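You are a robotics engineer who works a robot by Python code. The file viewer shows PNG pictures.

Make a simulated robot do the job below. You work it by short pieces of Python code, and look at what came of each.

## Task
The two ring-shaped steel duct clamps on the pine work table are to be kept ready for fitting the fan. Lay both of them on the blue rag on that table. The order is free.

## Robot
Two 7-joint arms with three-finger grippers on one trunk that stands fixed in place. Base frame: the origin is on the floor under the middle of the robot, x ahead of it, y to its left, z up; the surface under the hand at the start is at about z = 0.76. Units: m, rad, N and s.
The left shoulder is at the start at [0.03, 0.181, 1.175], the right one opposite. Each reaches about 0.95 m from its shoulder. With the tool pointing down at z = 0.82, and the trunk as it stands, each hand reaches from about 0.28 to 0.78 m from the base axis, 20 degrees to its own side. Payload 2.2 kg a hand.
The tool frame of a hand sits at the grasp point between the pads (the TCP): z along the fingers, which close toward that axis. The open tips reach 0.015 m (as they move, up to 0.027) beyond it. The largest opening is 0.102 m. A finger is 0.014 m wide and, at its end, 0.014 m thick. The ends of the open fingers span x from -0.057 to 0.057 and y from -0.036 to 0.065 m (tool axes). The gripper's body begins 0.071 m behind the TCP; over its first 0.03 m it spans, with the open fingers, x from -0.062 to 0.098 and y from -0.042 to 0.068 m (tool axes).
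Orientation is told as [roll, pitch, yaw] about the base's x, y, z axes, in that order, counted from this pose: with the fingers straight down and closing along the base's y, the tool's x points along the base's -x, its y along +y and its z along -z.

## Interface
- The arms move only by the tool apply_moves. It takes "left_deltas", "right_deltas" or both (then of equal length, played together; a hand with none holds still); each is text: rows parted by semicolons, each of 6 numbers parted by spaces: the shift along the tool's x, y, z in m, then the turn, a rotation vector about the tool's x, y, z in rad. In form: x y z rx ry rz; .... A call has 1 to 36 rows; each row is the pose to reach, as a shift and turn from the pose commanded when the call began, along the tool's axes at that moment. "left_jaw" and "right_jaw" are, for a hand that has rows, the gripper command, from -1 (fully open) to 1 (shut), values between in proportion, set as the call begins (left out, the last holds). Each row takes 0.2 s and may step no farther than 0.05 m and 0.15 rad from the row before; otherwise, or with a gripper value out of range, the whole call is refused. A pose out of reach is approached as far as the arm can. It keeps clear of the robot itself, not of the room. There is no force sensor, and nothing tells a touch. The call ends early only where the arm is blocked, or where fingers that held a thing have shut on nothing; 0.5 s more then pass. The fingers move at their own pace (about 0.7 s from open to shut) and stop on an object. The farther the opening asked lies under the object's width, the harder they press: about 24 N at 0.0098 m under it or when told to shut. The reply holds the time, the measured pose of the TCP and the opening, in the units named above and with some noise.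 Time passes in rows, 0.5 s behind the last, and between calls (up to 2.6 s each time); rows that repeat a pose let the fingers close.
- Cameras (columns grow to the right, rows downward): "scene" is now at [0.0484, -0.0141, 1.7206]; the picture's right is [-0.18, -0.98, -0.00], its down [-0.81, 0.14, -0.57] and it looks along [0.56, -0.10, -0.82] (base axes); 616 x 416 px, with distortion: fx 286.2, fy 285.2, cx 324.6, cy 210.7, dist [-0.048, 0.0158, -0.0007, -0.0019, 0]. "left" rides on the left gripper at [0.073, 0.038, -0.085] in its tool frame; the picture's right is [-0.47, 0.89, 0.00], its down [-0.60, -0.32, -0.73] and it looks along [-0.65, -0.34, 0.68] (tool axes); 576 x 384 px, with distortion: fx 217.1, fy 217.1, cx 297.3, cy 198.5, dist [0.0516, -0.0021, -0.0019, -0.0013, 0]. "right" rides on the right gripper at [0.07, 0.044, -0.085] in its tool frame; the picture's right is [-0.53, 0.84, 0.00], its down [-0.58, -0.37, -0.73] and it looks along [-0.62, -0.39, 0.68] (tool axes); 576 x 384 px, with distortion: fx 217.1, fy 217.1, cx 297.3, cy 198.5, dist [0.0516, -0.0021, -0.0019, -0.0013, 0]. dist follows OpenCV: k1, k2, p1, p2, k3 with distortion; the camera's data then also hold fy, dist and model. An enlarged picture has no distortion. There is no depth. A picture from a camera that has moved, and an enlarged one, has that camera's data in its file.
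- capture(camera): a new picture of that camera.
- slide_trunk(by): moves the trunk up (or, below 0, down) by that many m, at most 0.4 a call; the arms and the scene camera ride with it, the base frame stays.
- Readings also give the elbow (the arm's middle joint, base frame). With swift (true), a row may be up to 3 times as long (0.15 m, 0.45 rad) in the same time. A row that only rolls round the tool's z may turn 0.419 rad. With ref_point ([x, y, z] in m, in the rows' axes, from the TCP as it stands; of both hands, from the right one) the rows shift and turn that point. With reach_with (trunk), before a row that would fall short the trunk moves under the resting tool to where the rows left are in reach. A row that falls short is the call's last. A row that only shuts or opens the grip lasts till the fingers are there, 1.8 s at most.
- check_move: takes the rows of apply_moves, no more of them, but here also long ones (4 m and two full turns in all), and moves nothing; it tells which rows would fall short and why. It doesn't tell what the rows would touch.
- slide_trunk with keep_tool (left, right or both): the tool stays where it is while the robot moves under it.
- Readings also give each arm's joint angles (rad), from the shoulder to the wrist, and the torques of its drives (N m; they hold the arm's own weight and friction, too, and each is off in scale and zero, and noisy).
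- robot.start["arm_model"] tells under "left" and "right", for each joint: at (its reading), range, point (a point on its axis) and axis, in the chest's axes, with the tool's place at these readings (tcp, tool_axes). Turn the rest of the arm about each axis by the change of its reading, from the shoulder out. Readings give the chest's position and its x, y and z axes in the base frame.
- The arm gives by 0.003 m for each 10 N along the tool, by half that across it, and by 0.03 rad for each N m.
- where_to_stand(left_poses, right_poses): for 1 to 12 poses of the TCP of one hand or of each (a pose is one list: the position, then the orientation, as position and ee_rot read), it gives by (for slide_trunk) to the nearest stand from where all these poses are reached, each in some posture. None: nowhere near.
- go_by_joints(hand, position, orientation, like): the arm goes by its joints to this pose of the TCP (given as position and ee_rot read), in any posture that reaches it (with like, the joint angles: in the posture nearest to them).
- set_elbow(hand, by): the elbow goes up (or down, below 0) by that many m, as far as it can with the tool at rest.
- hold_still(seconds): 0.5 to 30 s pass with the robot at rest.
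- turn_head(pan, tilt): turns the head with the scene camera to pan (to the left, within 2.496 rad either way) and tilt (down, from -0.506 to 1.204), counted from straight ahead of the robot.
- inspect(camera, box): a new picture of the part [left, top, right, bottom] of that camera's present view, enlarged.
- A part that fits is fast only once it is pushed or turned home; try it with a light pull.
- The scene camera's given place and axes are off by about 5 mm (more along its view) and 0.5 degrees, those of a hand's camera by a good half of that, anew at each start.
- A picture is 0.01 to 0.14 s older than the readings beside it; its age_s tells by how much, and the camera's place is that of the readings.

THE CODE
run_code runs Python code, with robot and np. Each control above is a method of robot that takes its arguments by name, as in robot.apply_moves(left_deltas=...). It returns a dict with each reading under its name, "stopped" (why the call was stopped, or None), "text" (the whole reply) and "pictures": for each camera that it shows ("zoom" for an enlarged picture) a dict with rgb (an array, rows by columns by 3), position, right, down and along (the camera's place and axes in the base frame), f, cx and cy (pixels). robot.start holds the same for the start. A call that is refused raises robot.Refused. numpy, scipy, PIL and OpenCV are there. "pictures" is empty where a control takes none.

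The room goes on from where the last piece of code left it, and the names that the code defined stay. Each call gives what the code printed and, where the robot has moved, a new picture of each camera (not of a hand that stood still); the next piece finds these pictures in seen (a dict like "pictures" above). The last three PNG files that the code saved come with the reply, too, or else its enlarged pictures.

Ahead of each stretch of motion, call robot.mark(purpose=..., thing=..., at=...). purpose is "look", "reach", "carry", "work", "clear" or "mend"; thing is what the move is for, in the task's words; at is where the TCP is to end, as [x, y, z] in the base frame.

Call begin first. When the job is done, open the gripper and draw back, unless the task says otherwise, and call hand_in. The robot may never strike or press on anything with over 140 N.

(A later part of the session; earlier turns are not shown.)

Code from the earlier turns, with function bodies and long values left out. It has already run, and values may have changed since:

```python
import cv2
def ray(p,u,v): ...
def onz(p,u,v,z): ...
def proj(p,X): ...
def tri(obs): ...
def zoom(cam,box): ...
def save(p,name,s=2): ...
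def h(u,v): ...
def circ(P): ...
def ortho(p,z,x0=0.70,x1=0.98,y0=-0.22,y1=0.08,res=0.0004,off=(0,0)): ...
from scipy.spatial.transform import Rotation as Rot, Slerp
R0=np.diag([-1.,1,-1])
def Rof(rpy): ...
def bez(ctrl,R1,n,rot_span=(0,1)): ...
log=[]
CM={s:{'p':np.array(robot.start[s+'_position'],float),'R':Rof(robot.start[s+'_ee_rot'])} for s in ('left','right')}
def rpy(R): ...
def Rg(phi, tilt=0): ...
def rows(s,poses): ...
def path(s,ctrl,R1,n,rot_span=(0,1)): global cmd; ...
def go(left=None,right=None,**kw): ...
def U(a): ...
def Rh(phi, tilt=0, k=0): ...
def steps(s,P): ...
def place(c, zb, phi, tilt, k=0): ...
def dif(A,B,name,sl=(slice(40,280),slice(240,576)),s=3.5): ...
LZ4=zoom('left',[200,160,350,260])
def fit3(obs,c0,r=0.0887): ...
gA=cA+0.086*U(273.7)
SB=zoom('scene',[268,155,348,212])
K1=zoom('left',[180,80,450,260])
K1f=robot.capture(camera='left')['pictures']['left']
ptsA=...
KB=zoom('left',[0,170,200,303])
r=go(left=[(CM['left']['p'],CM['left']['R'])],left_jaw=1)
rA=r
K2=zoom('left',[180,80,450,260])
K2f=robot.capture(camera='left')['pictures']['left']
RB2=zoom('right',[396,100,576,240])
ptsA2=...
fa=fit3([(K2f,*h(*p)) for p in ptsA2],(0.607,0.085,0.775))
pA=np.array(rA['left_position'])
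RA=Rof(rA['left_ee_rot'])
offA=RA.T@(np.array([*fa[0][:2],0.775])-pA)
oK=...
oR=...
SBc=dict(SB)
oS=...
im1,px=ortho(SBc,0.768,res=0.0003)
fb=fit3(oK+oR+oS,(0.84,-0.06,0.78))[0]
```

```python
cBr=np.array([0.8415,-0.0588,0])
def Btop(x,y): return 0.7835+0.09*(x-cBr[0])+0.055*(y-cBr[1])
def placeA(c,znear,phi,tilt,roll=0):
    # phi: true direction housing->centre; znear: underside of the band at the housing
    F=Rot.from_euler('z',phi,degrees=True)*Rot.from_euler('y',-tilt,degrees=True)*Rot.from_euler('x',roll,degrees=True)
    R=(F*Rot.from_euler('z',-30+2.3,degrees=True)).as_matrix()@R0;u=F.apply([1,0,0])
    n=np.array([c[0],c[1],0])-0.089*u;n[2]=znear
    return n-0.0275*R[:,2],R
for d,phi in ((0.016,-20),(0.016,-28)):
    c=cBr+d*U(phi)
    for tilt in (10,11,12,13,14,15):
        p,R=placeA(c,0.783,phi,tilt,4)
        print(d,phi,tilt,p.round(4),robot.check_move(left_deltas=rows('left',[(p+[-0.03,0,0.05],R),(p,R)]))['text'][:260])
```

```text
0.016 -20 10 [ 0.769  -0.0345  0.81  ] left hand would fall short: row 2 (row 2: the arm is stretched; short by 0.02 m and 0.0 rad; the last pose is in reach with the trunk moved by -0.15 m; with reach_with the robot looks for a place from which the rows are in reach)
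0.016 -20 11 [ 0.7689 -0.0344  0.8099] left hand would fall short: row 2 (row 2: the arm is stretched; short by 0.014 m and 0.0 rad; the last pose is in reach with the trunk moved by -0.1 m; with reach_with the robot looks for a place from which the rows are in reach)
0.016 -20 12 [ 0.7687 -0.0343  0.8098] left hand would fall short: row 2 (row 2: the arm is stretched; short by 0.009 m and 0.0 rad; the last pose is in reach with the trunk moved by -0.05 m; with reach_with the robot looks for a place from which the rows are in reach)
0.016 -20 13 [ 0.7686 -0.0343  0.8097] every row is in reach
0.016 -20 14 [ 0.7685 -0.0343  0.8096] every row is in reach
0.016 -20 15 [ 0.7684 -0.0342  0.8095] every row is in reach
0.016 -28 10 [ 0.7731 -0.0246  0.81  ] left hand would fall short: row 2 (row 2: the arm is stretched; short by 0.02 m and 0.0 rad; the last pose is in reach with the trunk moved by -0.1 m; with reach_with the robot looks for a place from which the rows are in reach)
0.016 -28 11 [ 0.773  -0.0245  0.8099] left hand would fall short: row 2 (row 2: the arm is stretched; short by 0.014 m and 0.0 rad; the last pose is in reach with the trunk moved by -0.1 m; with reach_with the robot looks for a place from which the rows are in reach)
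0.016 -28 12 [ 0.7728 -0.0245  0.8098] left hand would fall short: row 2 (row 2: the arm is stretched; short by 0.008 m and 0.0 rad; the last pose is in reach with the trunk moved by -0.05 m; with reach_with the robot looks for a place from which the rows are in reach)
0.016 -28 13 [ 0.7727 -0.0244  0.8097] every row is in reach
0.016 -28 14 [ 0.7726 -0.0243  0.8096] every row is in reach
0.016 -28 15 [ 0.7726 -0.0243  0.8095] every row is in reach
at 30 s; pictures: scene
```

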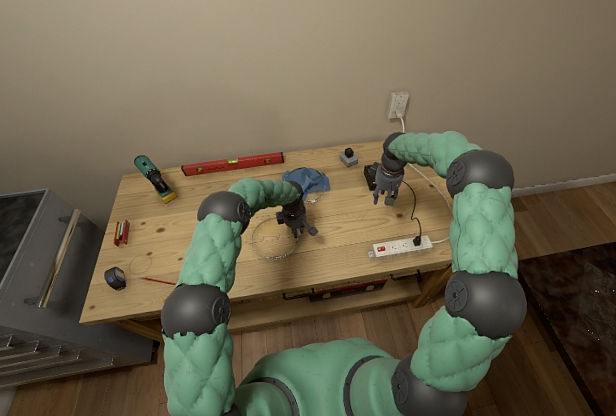

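```python
c=cBr+0.016*U(-25)
p,R=placeA(c,0.798,-25,13.5,4)
p0=CM['left']['p']
P=path('left',[p0+[0,0,0.11],p+[-0.02,0.005,0.06],p],R,24,(0.04,0.97))
print(steps('left',P),robot.check_move(left_deltas=rows('left',P))['text'])
ringT=np.array([offA+[0,0,0.0127]+0.0887*U(a) for a in range(0,360,10)])
print([round(float((q+ringT@Q.T)[:,2].min()),3) for q,Q in P])
robot.mark(purpose='carry',thing='left steel duct clamp',at=[float(p[0]),float(p[1]),0.81])
r=go(left=P)
K3f=robot.capture(camera='left')['pictures']['left']
K3=zoom('left',[236,60,576,287]);save(K3,'a.png')
RB3=zoom('right',[396,100,576,260]);save(RB3,'b.png')
SB3=zoom('scene',[268,150,352,212]);save(SB3,'c.png')
```

```text
(np.float64(0.014), 0.136) every row is in reach
[0.762, 0.765, 0.77, 0.777, 0.785, 0.795, 0.805, 0.815, 0.824, 0.832, 0.838, 0.842, 0.843, 0.843, 0.84, 0.836, 0.831, 0.825, 0.819, 0.812, 0.806, 0.801, 0.798, 0.797]
left t 35.0 aim [ 0.771  -0.028   0.8247] [ 0.172 -0.176 -0.927] err 0.0032 {'position': [0.7732, -0.0273, 0.8268], 'ee_rot': [0.177, -0.181, -0.927], 'gripper_width': 0.0185, 'joint angles': [-0.209, 1.665, -0.099, 0.492, -0.44, 0.935, -0.51], 'joint torques': [-13.71, -25.89, -14.77, -8.88, -0.19, -0.35, 0.12]} [0.0055, -0.0008, 1.1743]
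at 35 s; pictures: scene, left, a.png, b.png, c.png
```

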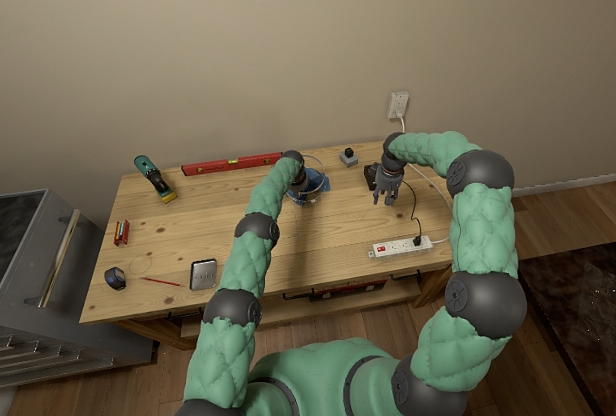

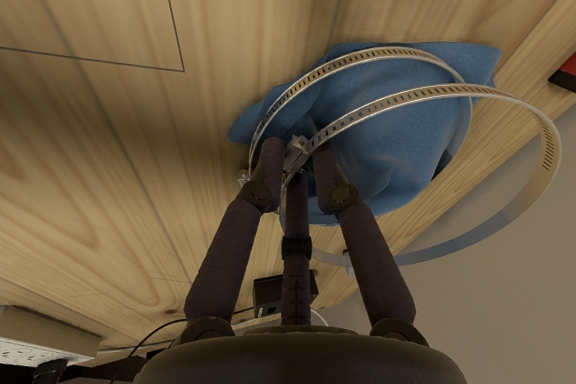

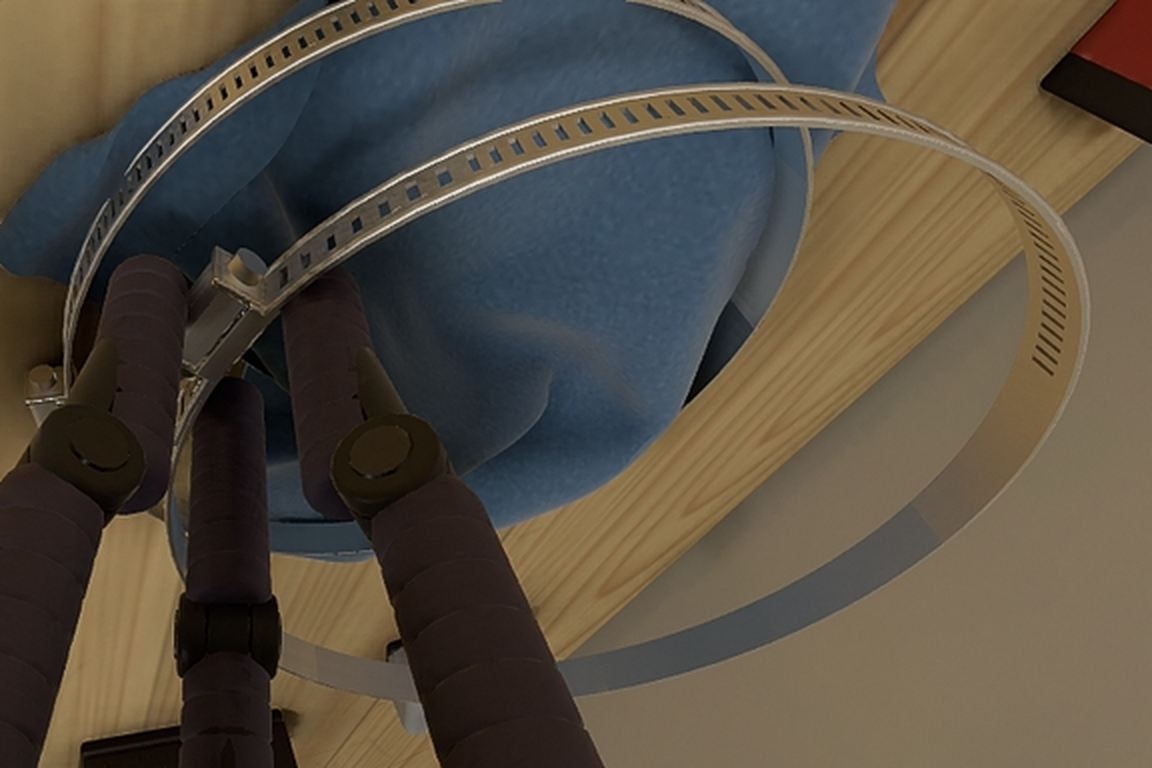

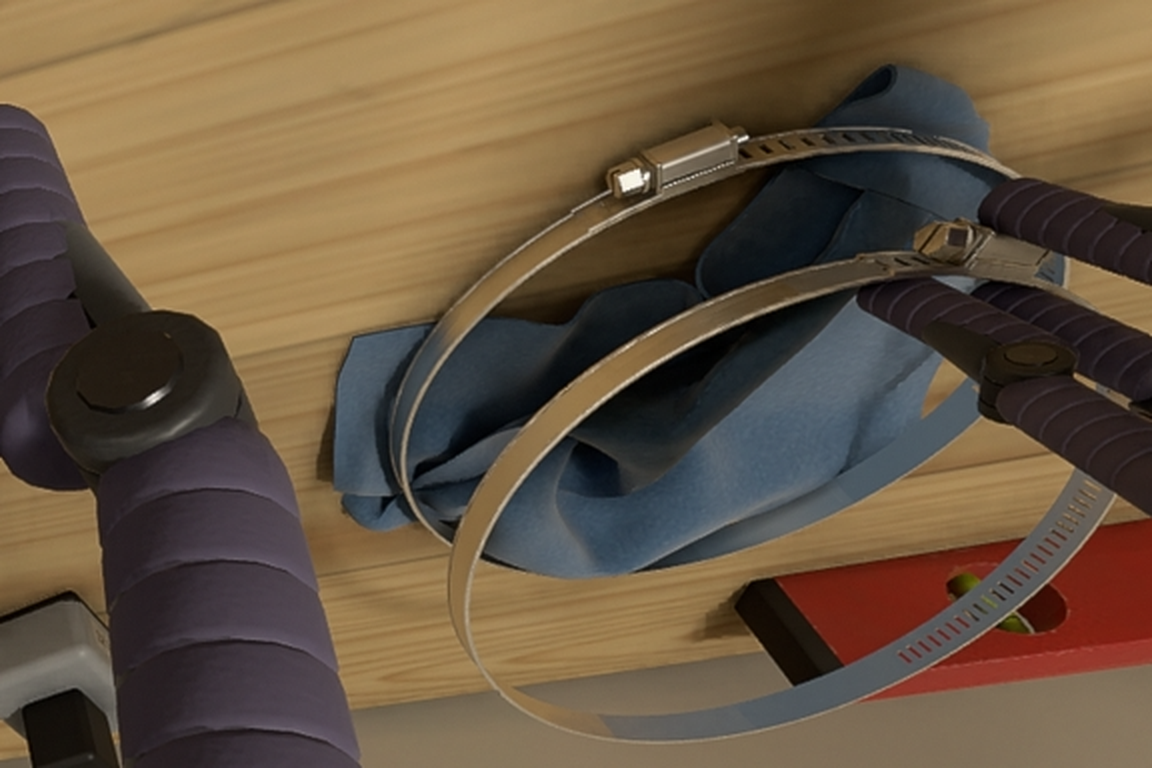

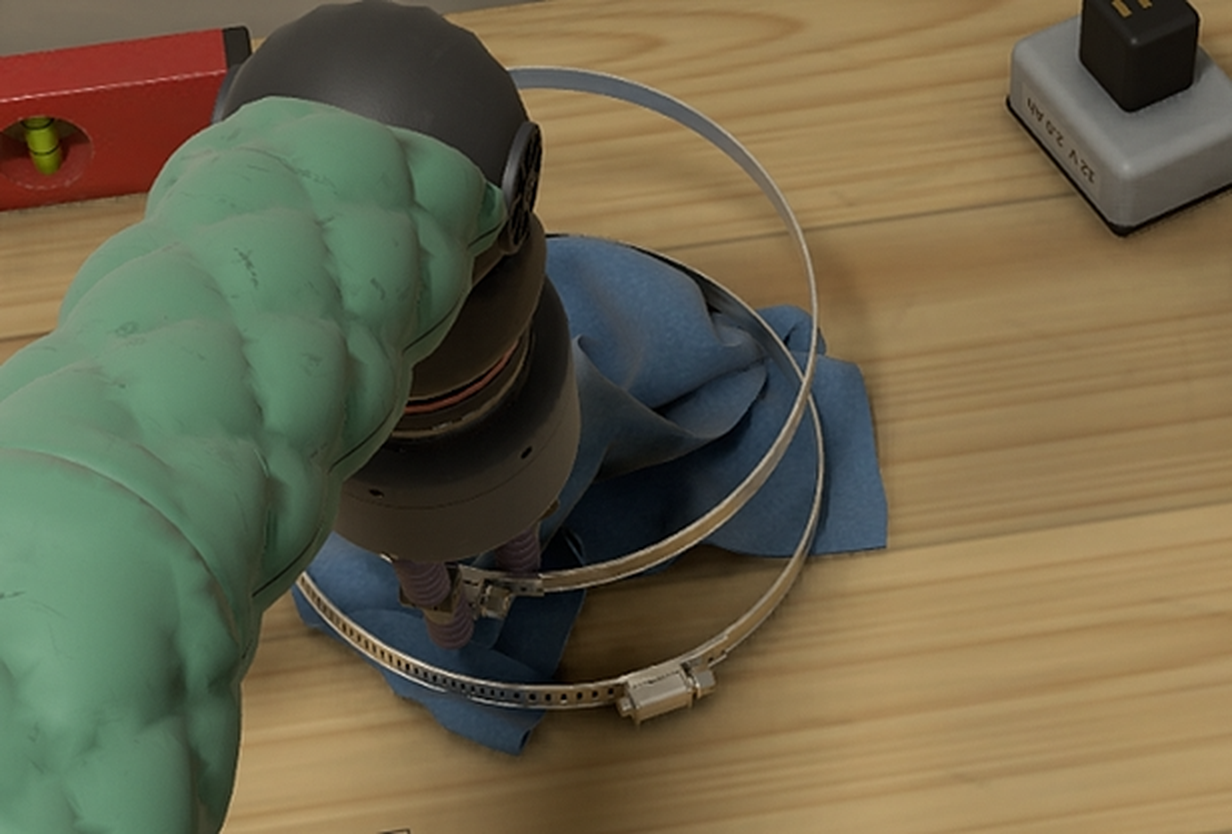

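```python
oB=[(K3,*h(*p)) for p in [(68,370),(78,310),(110,238),(170,163),(260,88),(370,30),(470,3),(680,8),(745,45),(785,80),(812,180),(797,258),(755,330),(700,392),(340,553)]]
oA=[(K3,*h(*p)) for p in [(320,272),(420,213),(560,160),(700,128),(820,124),(920,144),(1010,183),(1070,243),(1087,320),(1065,405),(1000,495),(900,572),(760,645),(600,692),(400,702),(290,672),(172,540)]]
oBr=[(RB3,*h(*p)) for p in [(780,162),(860,150),(940,156),(1000,174),(560,252),(480,318),(425,388),(404,460),(420,520),(500,566),(680,562),(800,525),(900,474),(970,420)]]
oAr=[(RB3,*h(*p)) for p in [(820,291),(700,338),(600,402),(520,480),(475,560),(468,640),(500,692),(580,731),(680,741),(820,718),(950,661),(1050,584),(1110,505)]]
print('B left',fit3(oB,(0.84,-0.06,0.78)),'\nB right',fit3(oBr,(0.84,-0.06,0.78)))
print('A left',fit3(oA,(0.85,-0.06,0.83)),'\nA right',fit3(oAr,(0.85,-0.06,0.83)))
rr=log[-1];print('A kin',np.array(rr['left_position'])+Rof(rr['left_ee_rot'])@offA)
for d in (0.014,0.016):
  for tilt in (11,11.5,12,12.5,13):
    p,R=placeA(cBr+d*U(-25),0.781,-25,tilt,4)
    print(d,tilt,p.round(4),robot.check_move(left_deltas=rows('left',[(p,R)]))['text'][:110])
```

```text
B left (array([ 0.8429, -0.0613,  0.7808,  0.0851,  0.0543]), np.float64(0.0003)) 
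B right (array([ 0.8416, -0.0585,  0.7821,  0.0884,  0.0529]), np.float64(0.0004))
A left (array([ 0.8576, -0.0625,  0.8294,  0.2488, -0.0303]), np.float64(0.0005)) 
A right (array([ 0.8561, -0.0592,  0.8322,  0.2658, -0.0158]), np.float64(0.0006))
A kin [ 0.85518437 -0.0644159   0.83372703]
0.014 11 [ 0.7695 -0.0273  0.8079] left hand would fall short: row 1 (row 1: the arm is stretched; short by 0.012 m and 0.035 rad; the last pose 
0.014 11.5 [ 0.7694 -0.0273  0.8079] left hand would fall short: row 1 (row 1: the arm is stretched; short by 0.009 m and 0.017 rad; the last pose 
0.014 12 [ 0.7693 -0.0273  0.8078] left hand would fall short: row 1 (row 1: the arm is stretched; short by 0.008 m and 0.017 rad; the last pose 
0.014 12.5 [ 0.7692 -0.0272  0.8078] every row is in reach
0.014 13 [ 0.7692 -0.0272  0.8077] every row is in reach
0.016 11 [ 0.7713 -0.0282  0.8079] left hand would fall short: row 1 (row 1: the arm is stretched; short by 0.012 m and 0.035 rad; the last pose 
0.016 11.5 [ 0.7712 -0.0281  0.8079] left hand would fall short: row 1 (row 1: the arm is stretched; short by 0.012 m and 0.017 rad; the last pose 
0.016 12 [ 0.7711 -0.0281  0.8078] left hand would fall short: row 1 (row 1: the arm is stretched; short by 0.009 m and 0.017 rad; the last pose 
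0.016 12.5 [ 0.7711 -0.0281  0.8078] left hand would fall short: row 1 (row 1: the arm is stretched; short by 0.008 m and 0.017 rad; the last pose 
0.016 13 [ 0.771  -0.028   0.8077] left hand would fall short: row 1 (row 1: the arm is stretched; short by 0.006 m and 0.0 rad; the last pose is
at 35 s; pictures: scene
```

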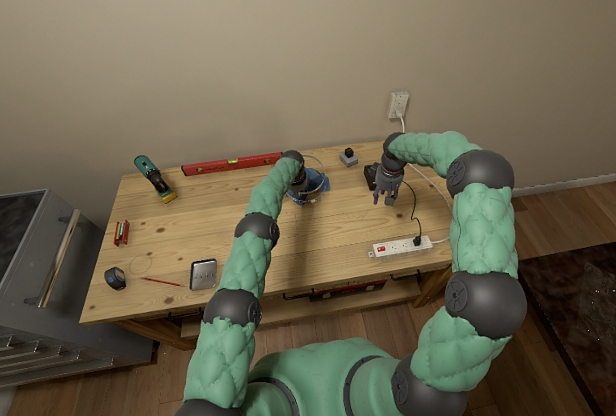

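```python
p,R=placeA(cBr+0.013*U(-25)+[0,-0.001,0],0.7795,-25,12.6,4)
P=path('left',[p],R,4)
t=robot.check_move(left_deltas=rows('left',P))['text'];print(t)
if t.startswith('every'):
    r=go(left=P)
    K4=zoom('left',[216,40,576,280]);save(K4,'a.png')
    RB4=zoom('right',[396,100,576,260]);save(RB4,'b.png')
```

```text
every row is in reach
left t 36.8 aim [ 0.7683 -0.0278  0.8063] [ 0.165 -0.162 -0.925] err 0.0029 {'position': [0.7702, -0.0265, 0.808], 'ee_rot': [0.165, -0.167, -0.925], 'gripper_width': 0.0185, 'joint angles': [-0.202, 1.808, -0.086, 0.22, -0.407, 1.054, -0.574], 'joint torques': [-13.79, -25.92, -14.45, -9.08, -0.16, -0.42, 0.06]} [0.0052, -0.0029, 1.175]
at 37 s; pictures: scene, left, a.png, b.png
```

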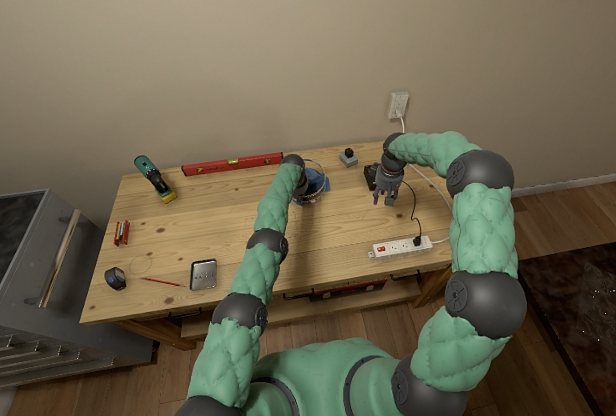

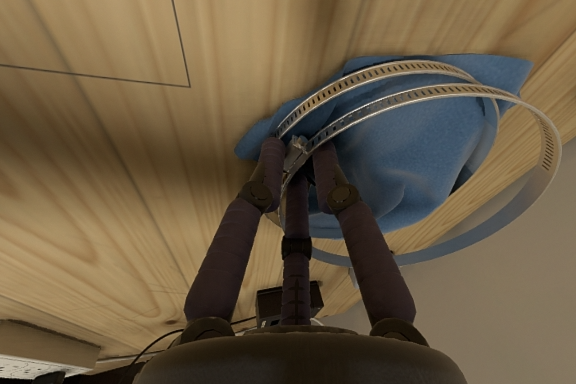

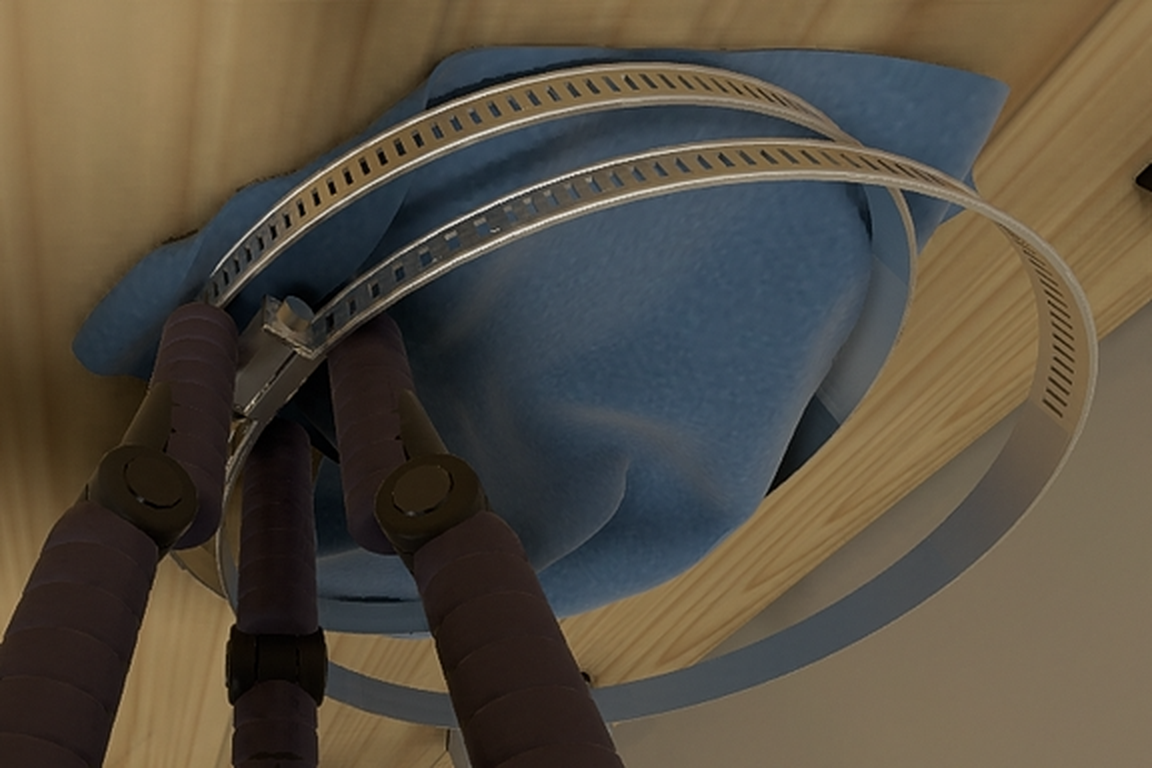

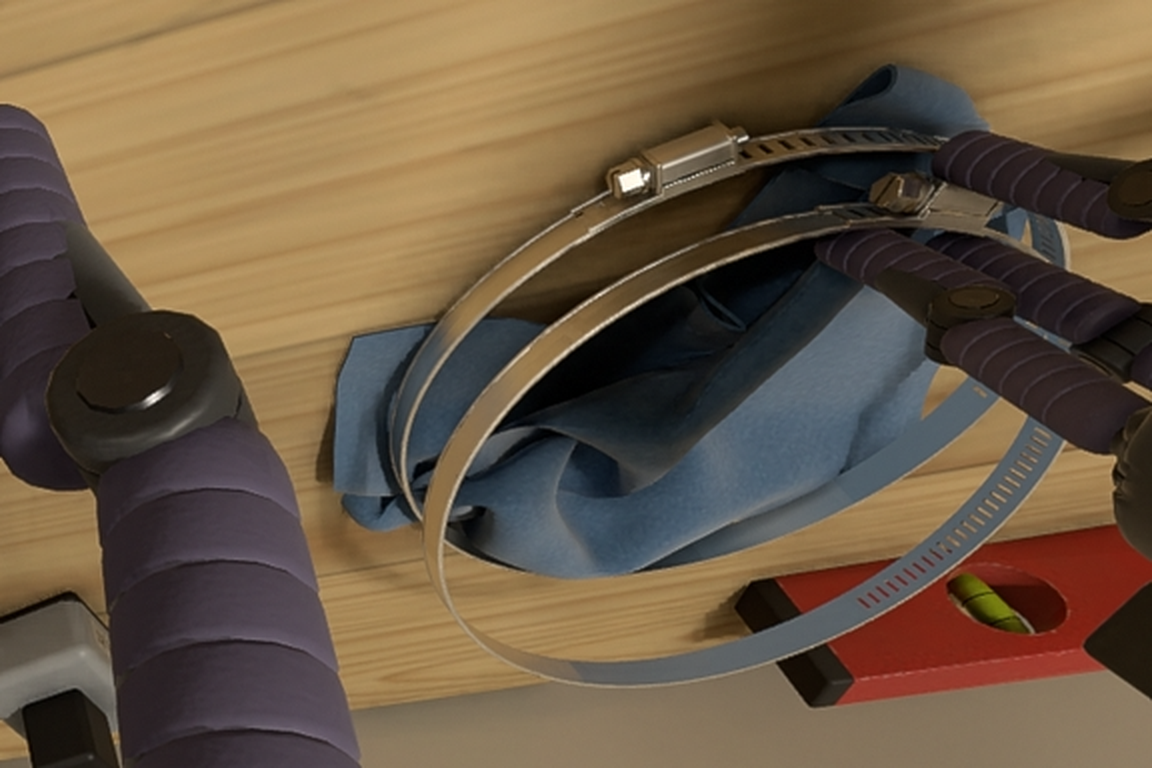

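```python
robot.mark(purpose='clear',thing='left steel duct clamp',at=[float(v) for v in CM['left']['p']])
r=go(left=[(CM['left']['p'],CM['left']['R'])],left_jaw=0.27)
K5=zoom('left',[216,40,576,280]);save(K5,'a.png')
RB5=zoom('right',[396,100,576,260]);save(RB5,'b.png')
SB5=zoom('scene',[268,150,352,212]);save(SB5,'c.png')
```

```text
left t 38.6 aim [ 0.7683 -0.0278  0.8063] [ 0.165 -0.162 -0.925] err 0.0028 {'position': [0.7697, -0.0265, 0.8083], 'ee_rot': [0.165, -0.165, -0.925], 'gripper_width': 0.0351, 'joint angles': [-0.202, 1.876, -0.164, 0.199, -0.4, 1.086, -0.586], 'joint torques': [-13.28, -24.7, -14.74, -9.02, -0.09, -0.22, 0.01]} [0.0052, -0.003, 1.175]
at 39 s; pictures: scene, left, a.png, b.png, c.png
```

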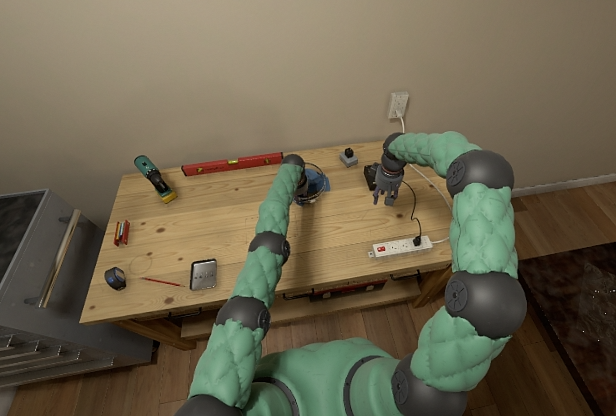

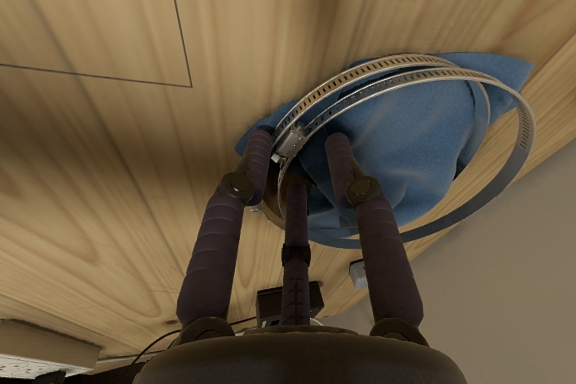

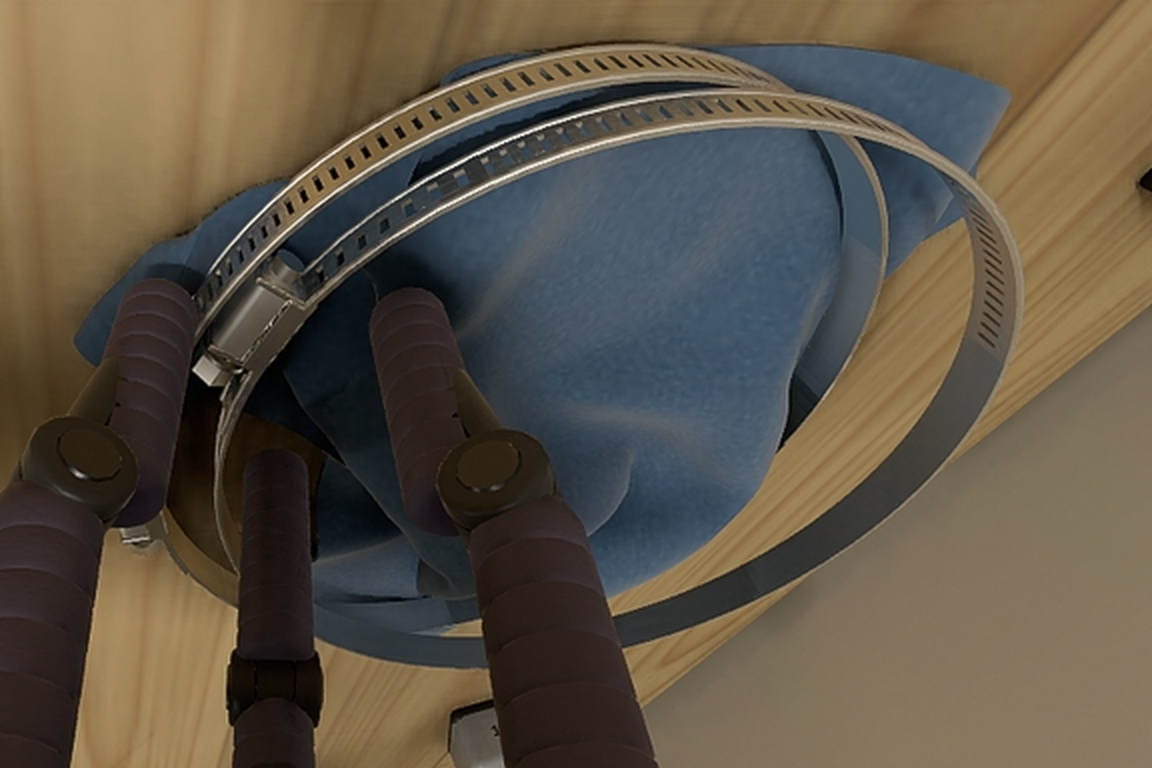

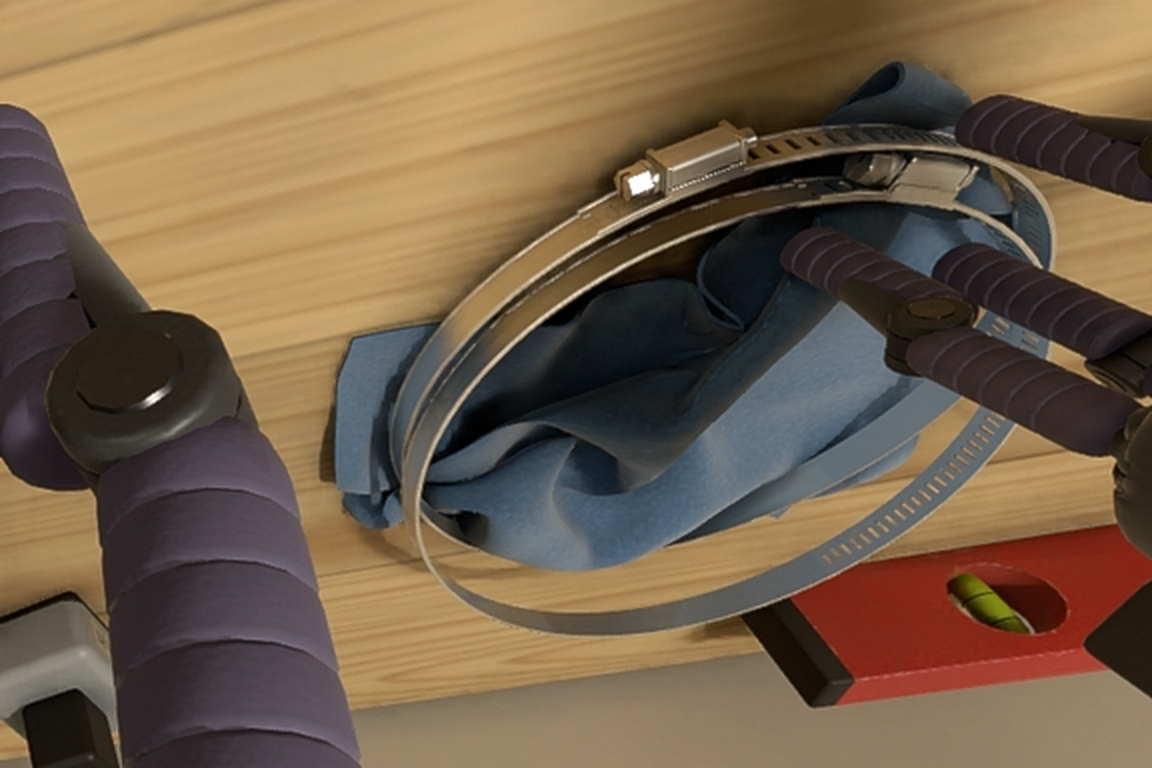

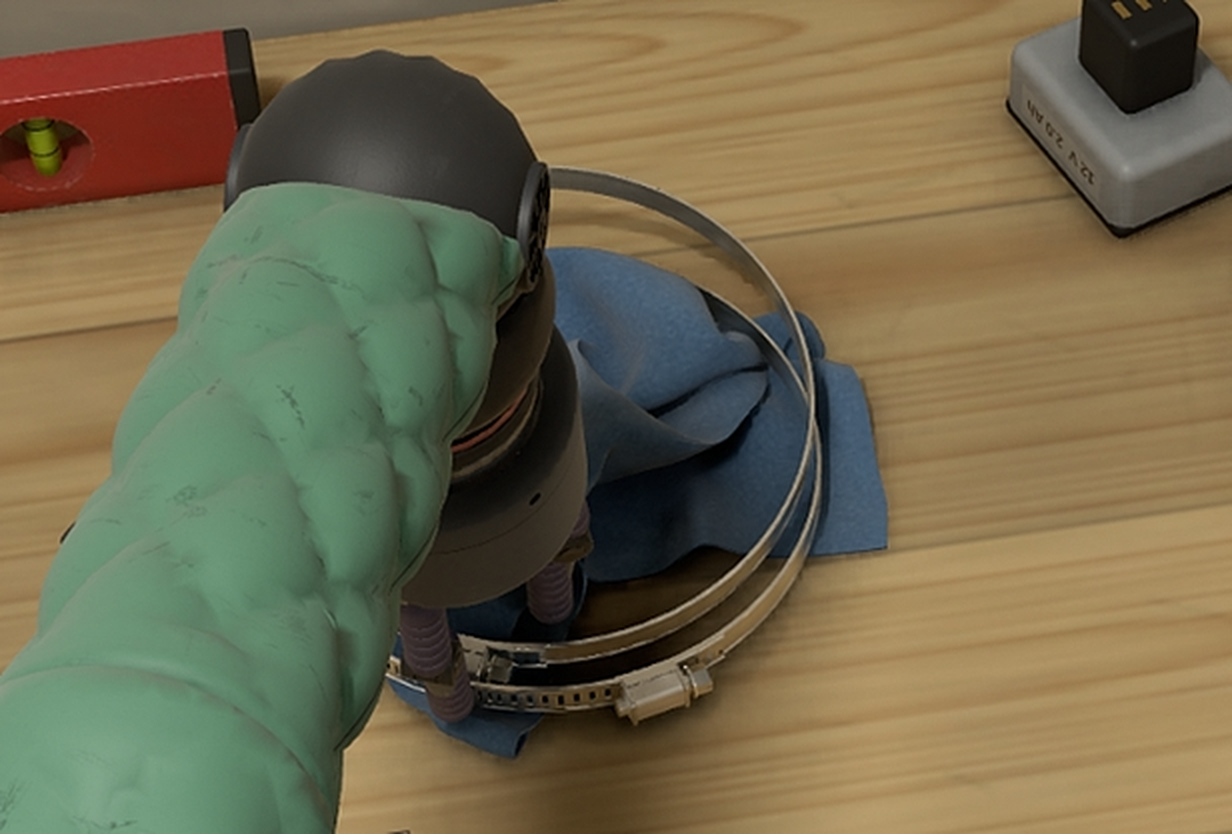

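```python
p0=CM['left']['p'];Rl=CM['left']['R']
robot.mark(purpose='clear',thing='left steel duct clamp',at=[0.63,0.13,0.95])
P=path('left',[p0-0.10*Rl[:,2],[0.63,0.13,0.95]],Rof([0,0,np.radians(-58)]),11,(0.15,1))
print(steps('left',P),robot.check_move(left_deltas=rows('left',P))['text'],[q[0].round(3).tolist() for q in P[:5]])
r=go(left=P[:4])
r=go(left=P[4:],right=[(CM['right']['p'],CM['right']['R'])]*7,left_jaw=-1,right_jaw=-1)
K6f=robot.capture(camera='left')['pictures']['left']
u,v=proj(K6f,[0.845,-0.06,0.785])[0];u=min(u,576-110)
K6=zoom('left',[int(u-110),int(v-75),int(u+110),int(v+72)]);save(K6,'a.png')
RB6=zoom('right',[396,100,576,260]);save(RB6,'b.png')
SB6=zoom('scene',[268,150,352,212]);save(SB6,'c.png')
```

```text
(np.float64(0.037), 0.04) every row is in reach [[0.767, -0.027, 0.812], [0.762, -0.025, 0.829], [0.752, -0.017, 0.851], [0.737, -0.003, 0.874], [0.718, 0.018, 0.896]]
left t 40.6 aim [ 0.7366 -0.0025  0.8743] [ 0.136 -0.132 -0.939] err 0.0035 {'position': [0.7379, -0.0011, 0.8773], 'ee_rot': [0.14, -0.129, -0.934], 'gripper_width': 0.0351, 'joint angles': [-0.211, 1.323, 0.047, 0.827, -0.471, 0.873, -0.456], 'joint torques': [-13.49, -24.05, -14.31, -8.42, -0.15, -0.14, -0.01]} [0.0052, -0.0027, 1.1746]
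left t 43.2 aim [0.63 0.13 0.95] [ 0.     0.    -1.012] err 0.0012 {'position': [0.6295, 0.1303, 0.951], 'ee_rot': [0.003, -0.004, -1.012], 'gripper_width': 0.0996, 'joint angles': [-0.084, 0.829, 0.164, 1.321, -0.45, 0.901, -0.632], 'joint torques': [-12.35, -20.47, -12.55, -7.29, -0.18, -0.05, 0.12]} [0.0037, -0.0012, 1.1733]
right t 43.2 aim [ 0.6  -0.31  0.95] [0.    0.    0.262] err 0.0044 {'position': [0.5958, -0.3089, 0.9506], 'ee_rot': [-0.004, -0.012, 0.266], 'gripper_width': 0.1, 'joint angles': [0.206, 0.522, 0.492, 1.206, -0.447, 0.883, -0.194], 'joint torques': [-7.02, -27.57, -12.07, -8.91, -0.11, -0.34, -0.49]} [0.0037, -0.0012, 1.1733]
at 43 s; pictures: scene, right, left, a.png, b.png, c.png
```

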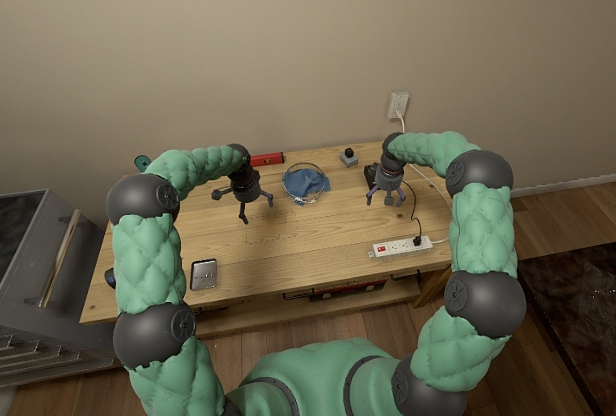

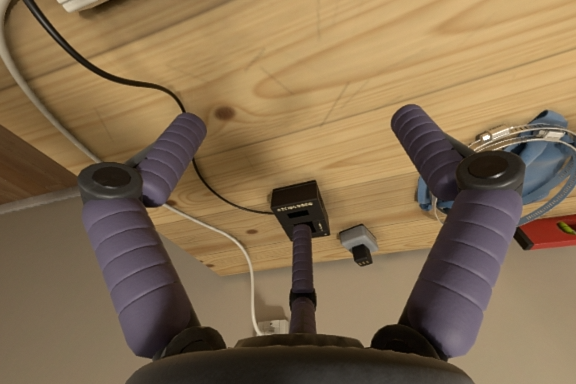

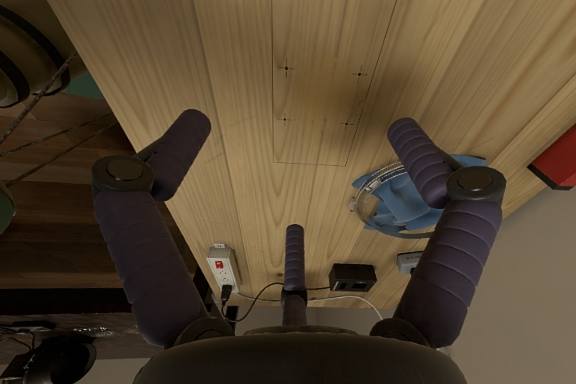

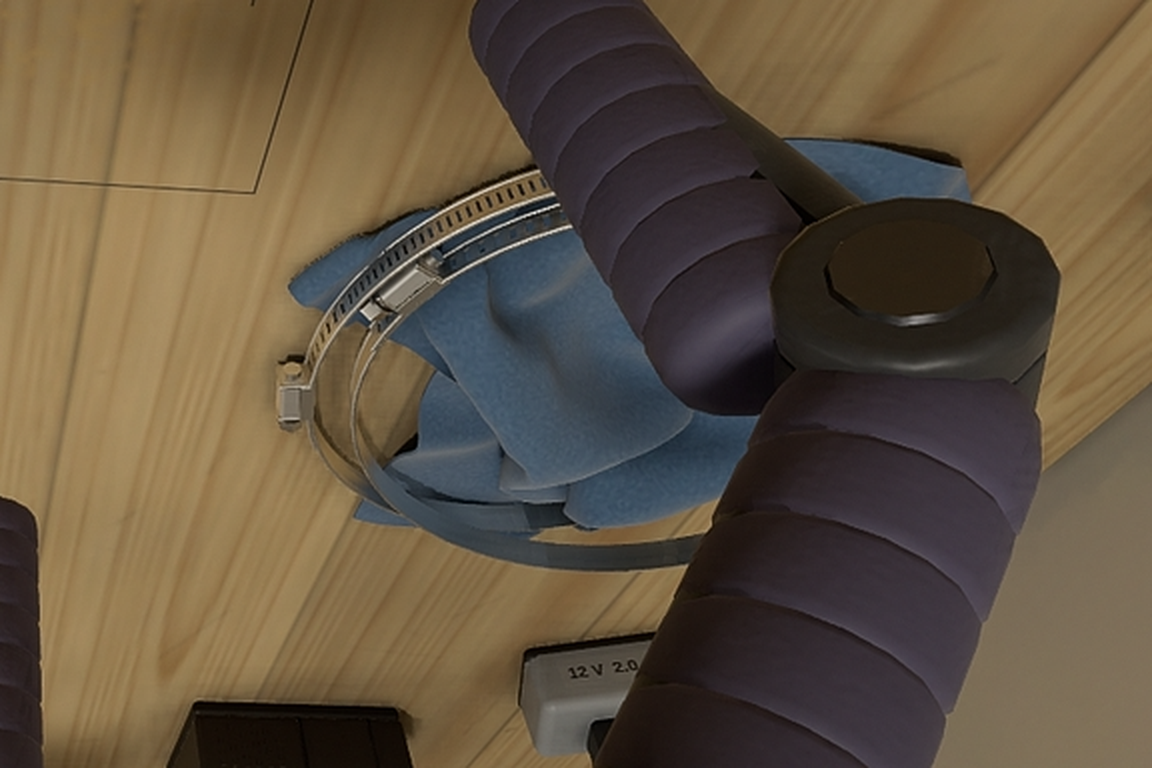

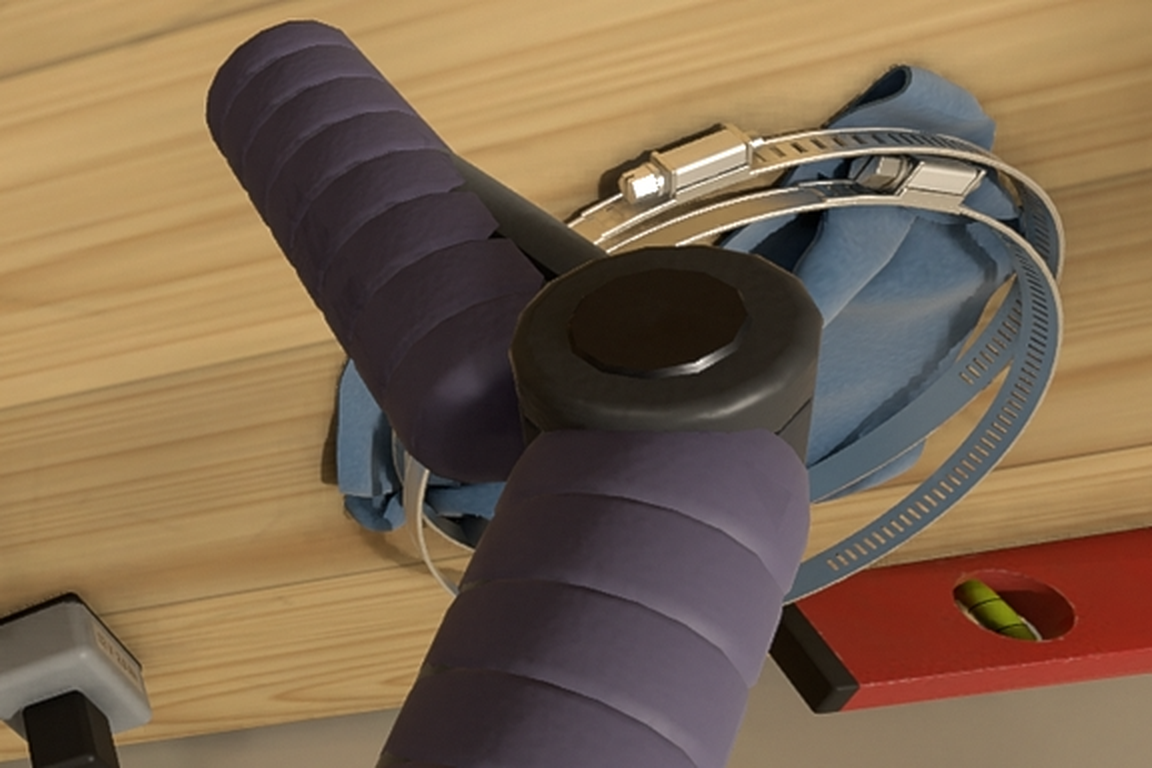

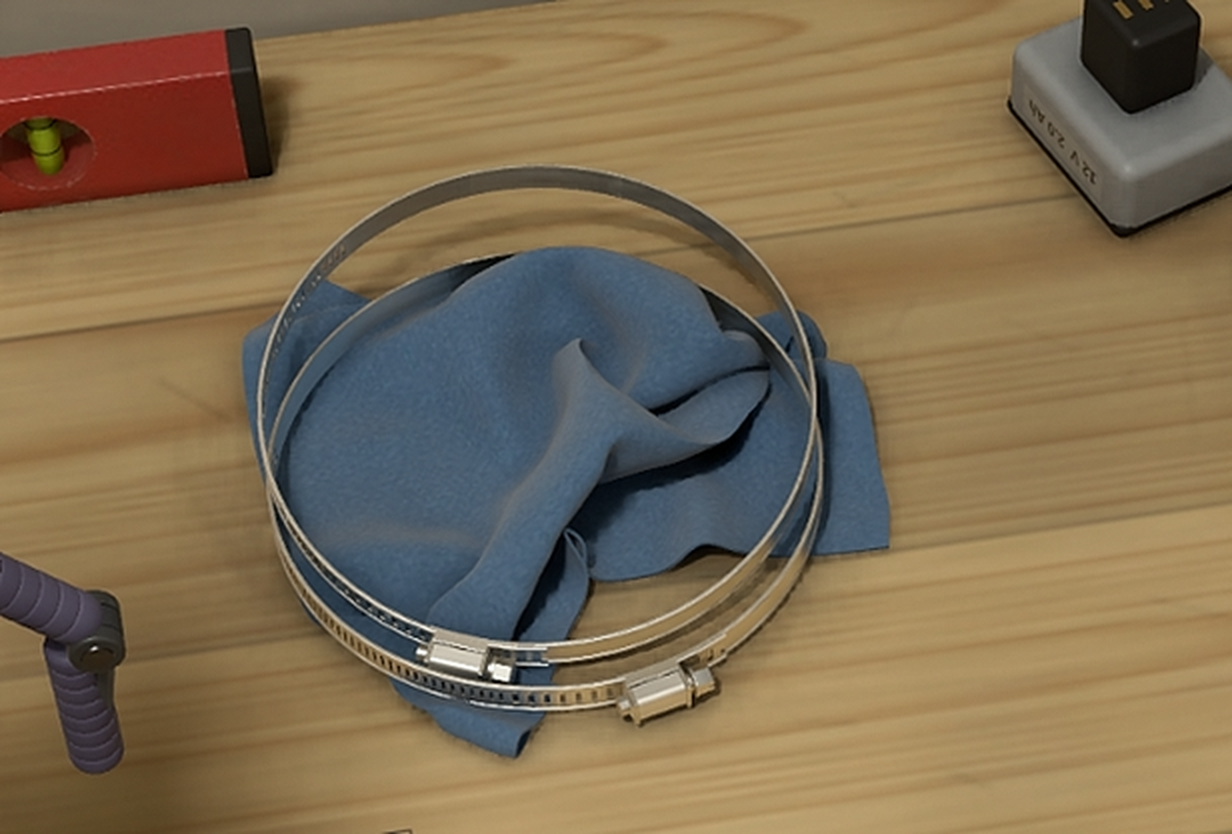

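```python
oB=[(RB5,*h(*p)) for p in [(780,160),(860,146),(940,149),(1000,168),(1045,210),(1054,250),(560,252),(480,315),(425,388),(404,460),(450,535),(700,540),(800,505),(900,445)]]
oA=[(RB5,*h(*p)) for p in [(760,216),(660,252),(560,316),(480,392),(430,470),(420,530),(445,585),(510,623),(600,635),(720,624),(850,575),(950,510),(1010,440),(1000,225)]]
print('B',fit3(oB,(0.84,-0.06,0.78)),'\nA',fit3(oA,(0.85,-0.06,0.79)))
oB=[(K5,*h(*p)) for p in [(220,312),(290,235),(380,168),(480,116),(580,88),(680,80),(850,142),(880,195),(884,270),(860,345),(820,405),(790,435),(400,632),(230,603)]]
oA=[(K5,*h(*p)) for p in [(340,275),(440,210),(560,157),(700,126),(820,128),(920,154),(990,207),(1020,280),(1005,370),(950,460),(850,550),(720,616),(630,645),(450,666),(330,643),(225,550),(219,470)]]
print('B',fit3(oB,(0.84,-0.06,0.78)),'\nA',fit3(oA,(0.85,-0.06,0.79)))
now=robot.capture(camera='scene')['pictures']['scene']
save(np.vstack([robot.start['pictures']['scene']['rgb'][120:310,70:500],now['rgb'][120:310,70:500]]),'a.png',2.5)
```

```text
B (array([ 0.8416, -0.0572,  0.7777,  0.0528,  0.0299]), np.float64(0.0008)) 
A (array([ 0.8536, -0.0575,  0.7964,  0.1814,  0.0124]), np.float64(0.0012))
B (array([ 0.844 , -0.0615,  0.7775,  0.0303,  0.0073]), np.float64(0.0005)) 
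A (array([ 0.8564, -0.0618,  0.7925,  0.1896,  0.0121]), np.float64(0.0005))
at 43 s; pictures: a.png
```

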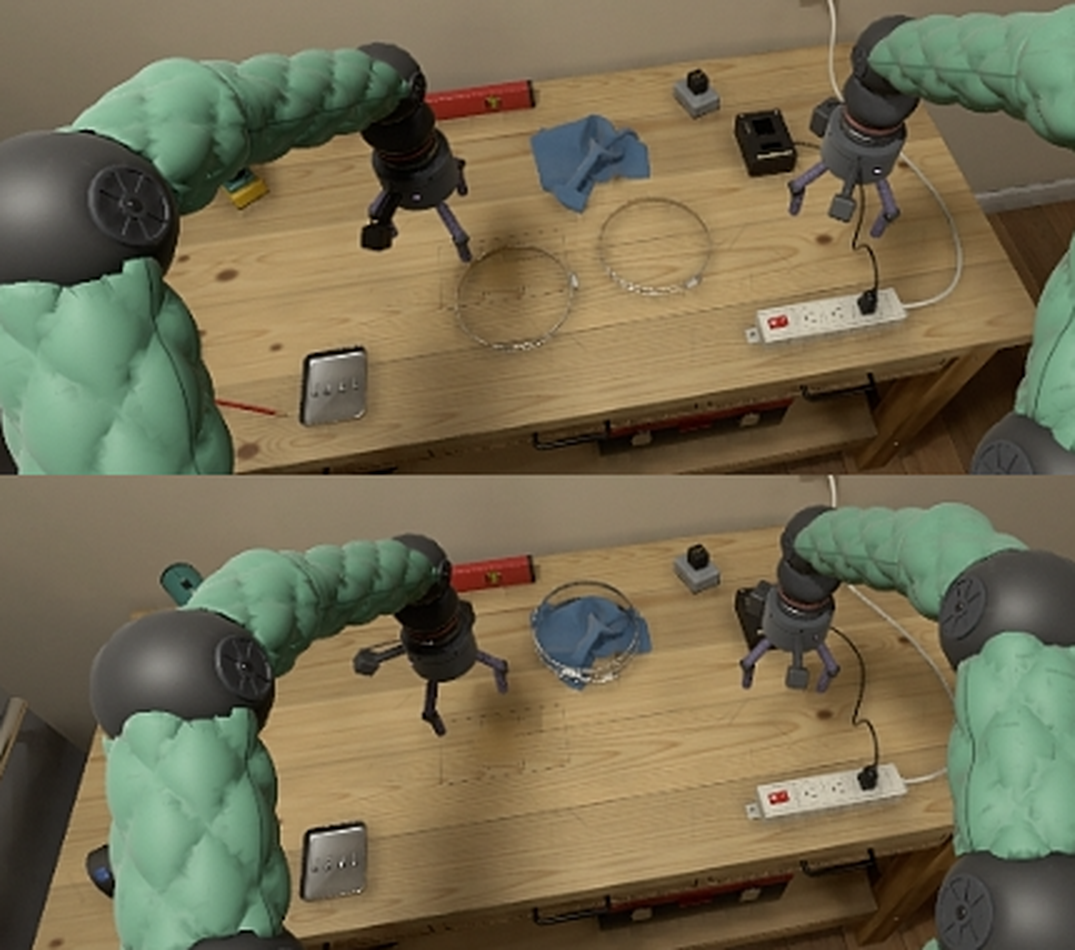

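Request:
hand_in()

```text
Handed in.
```

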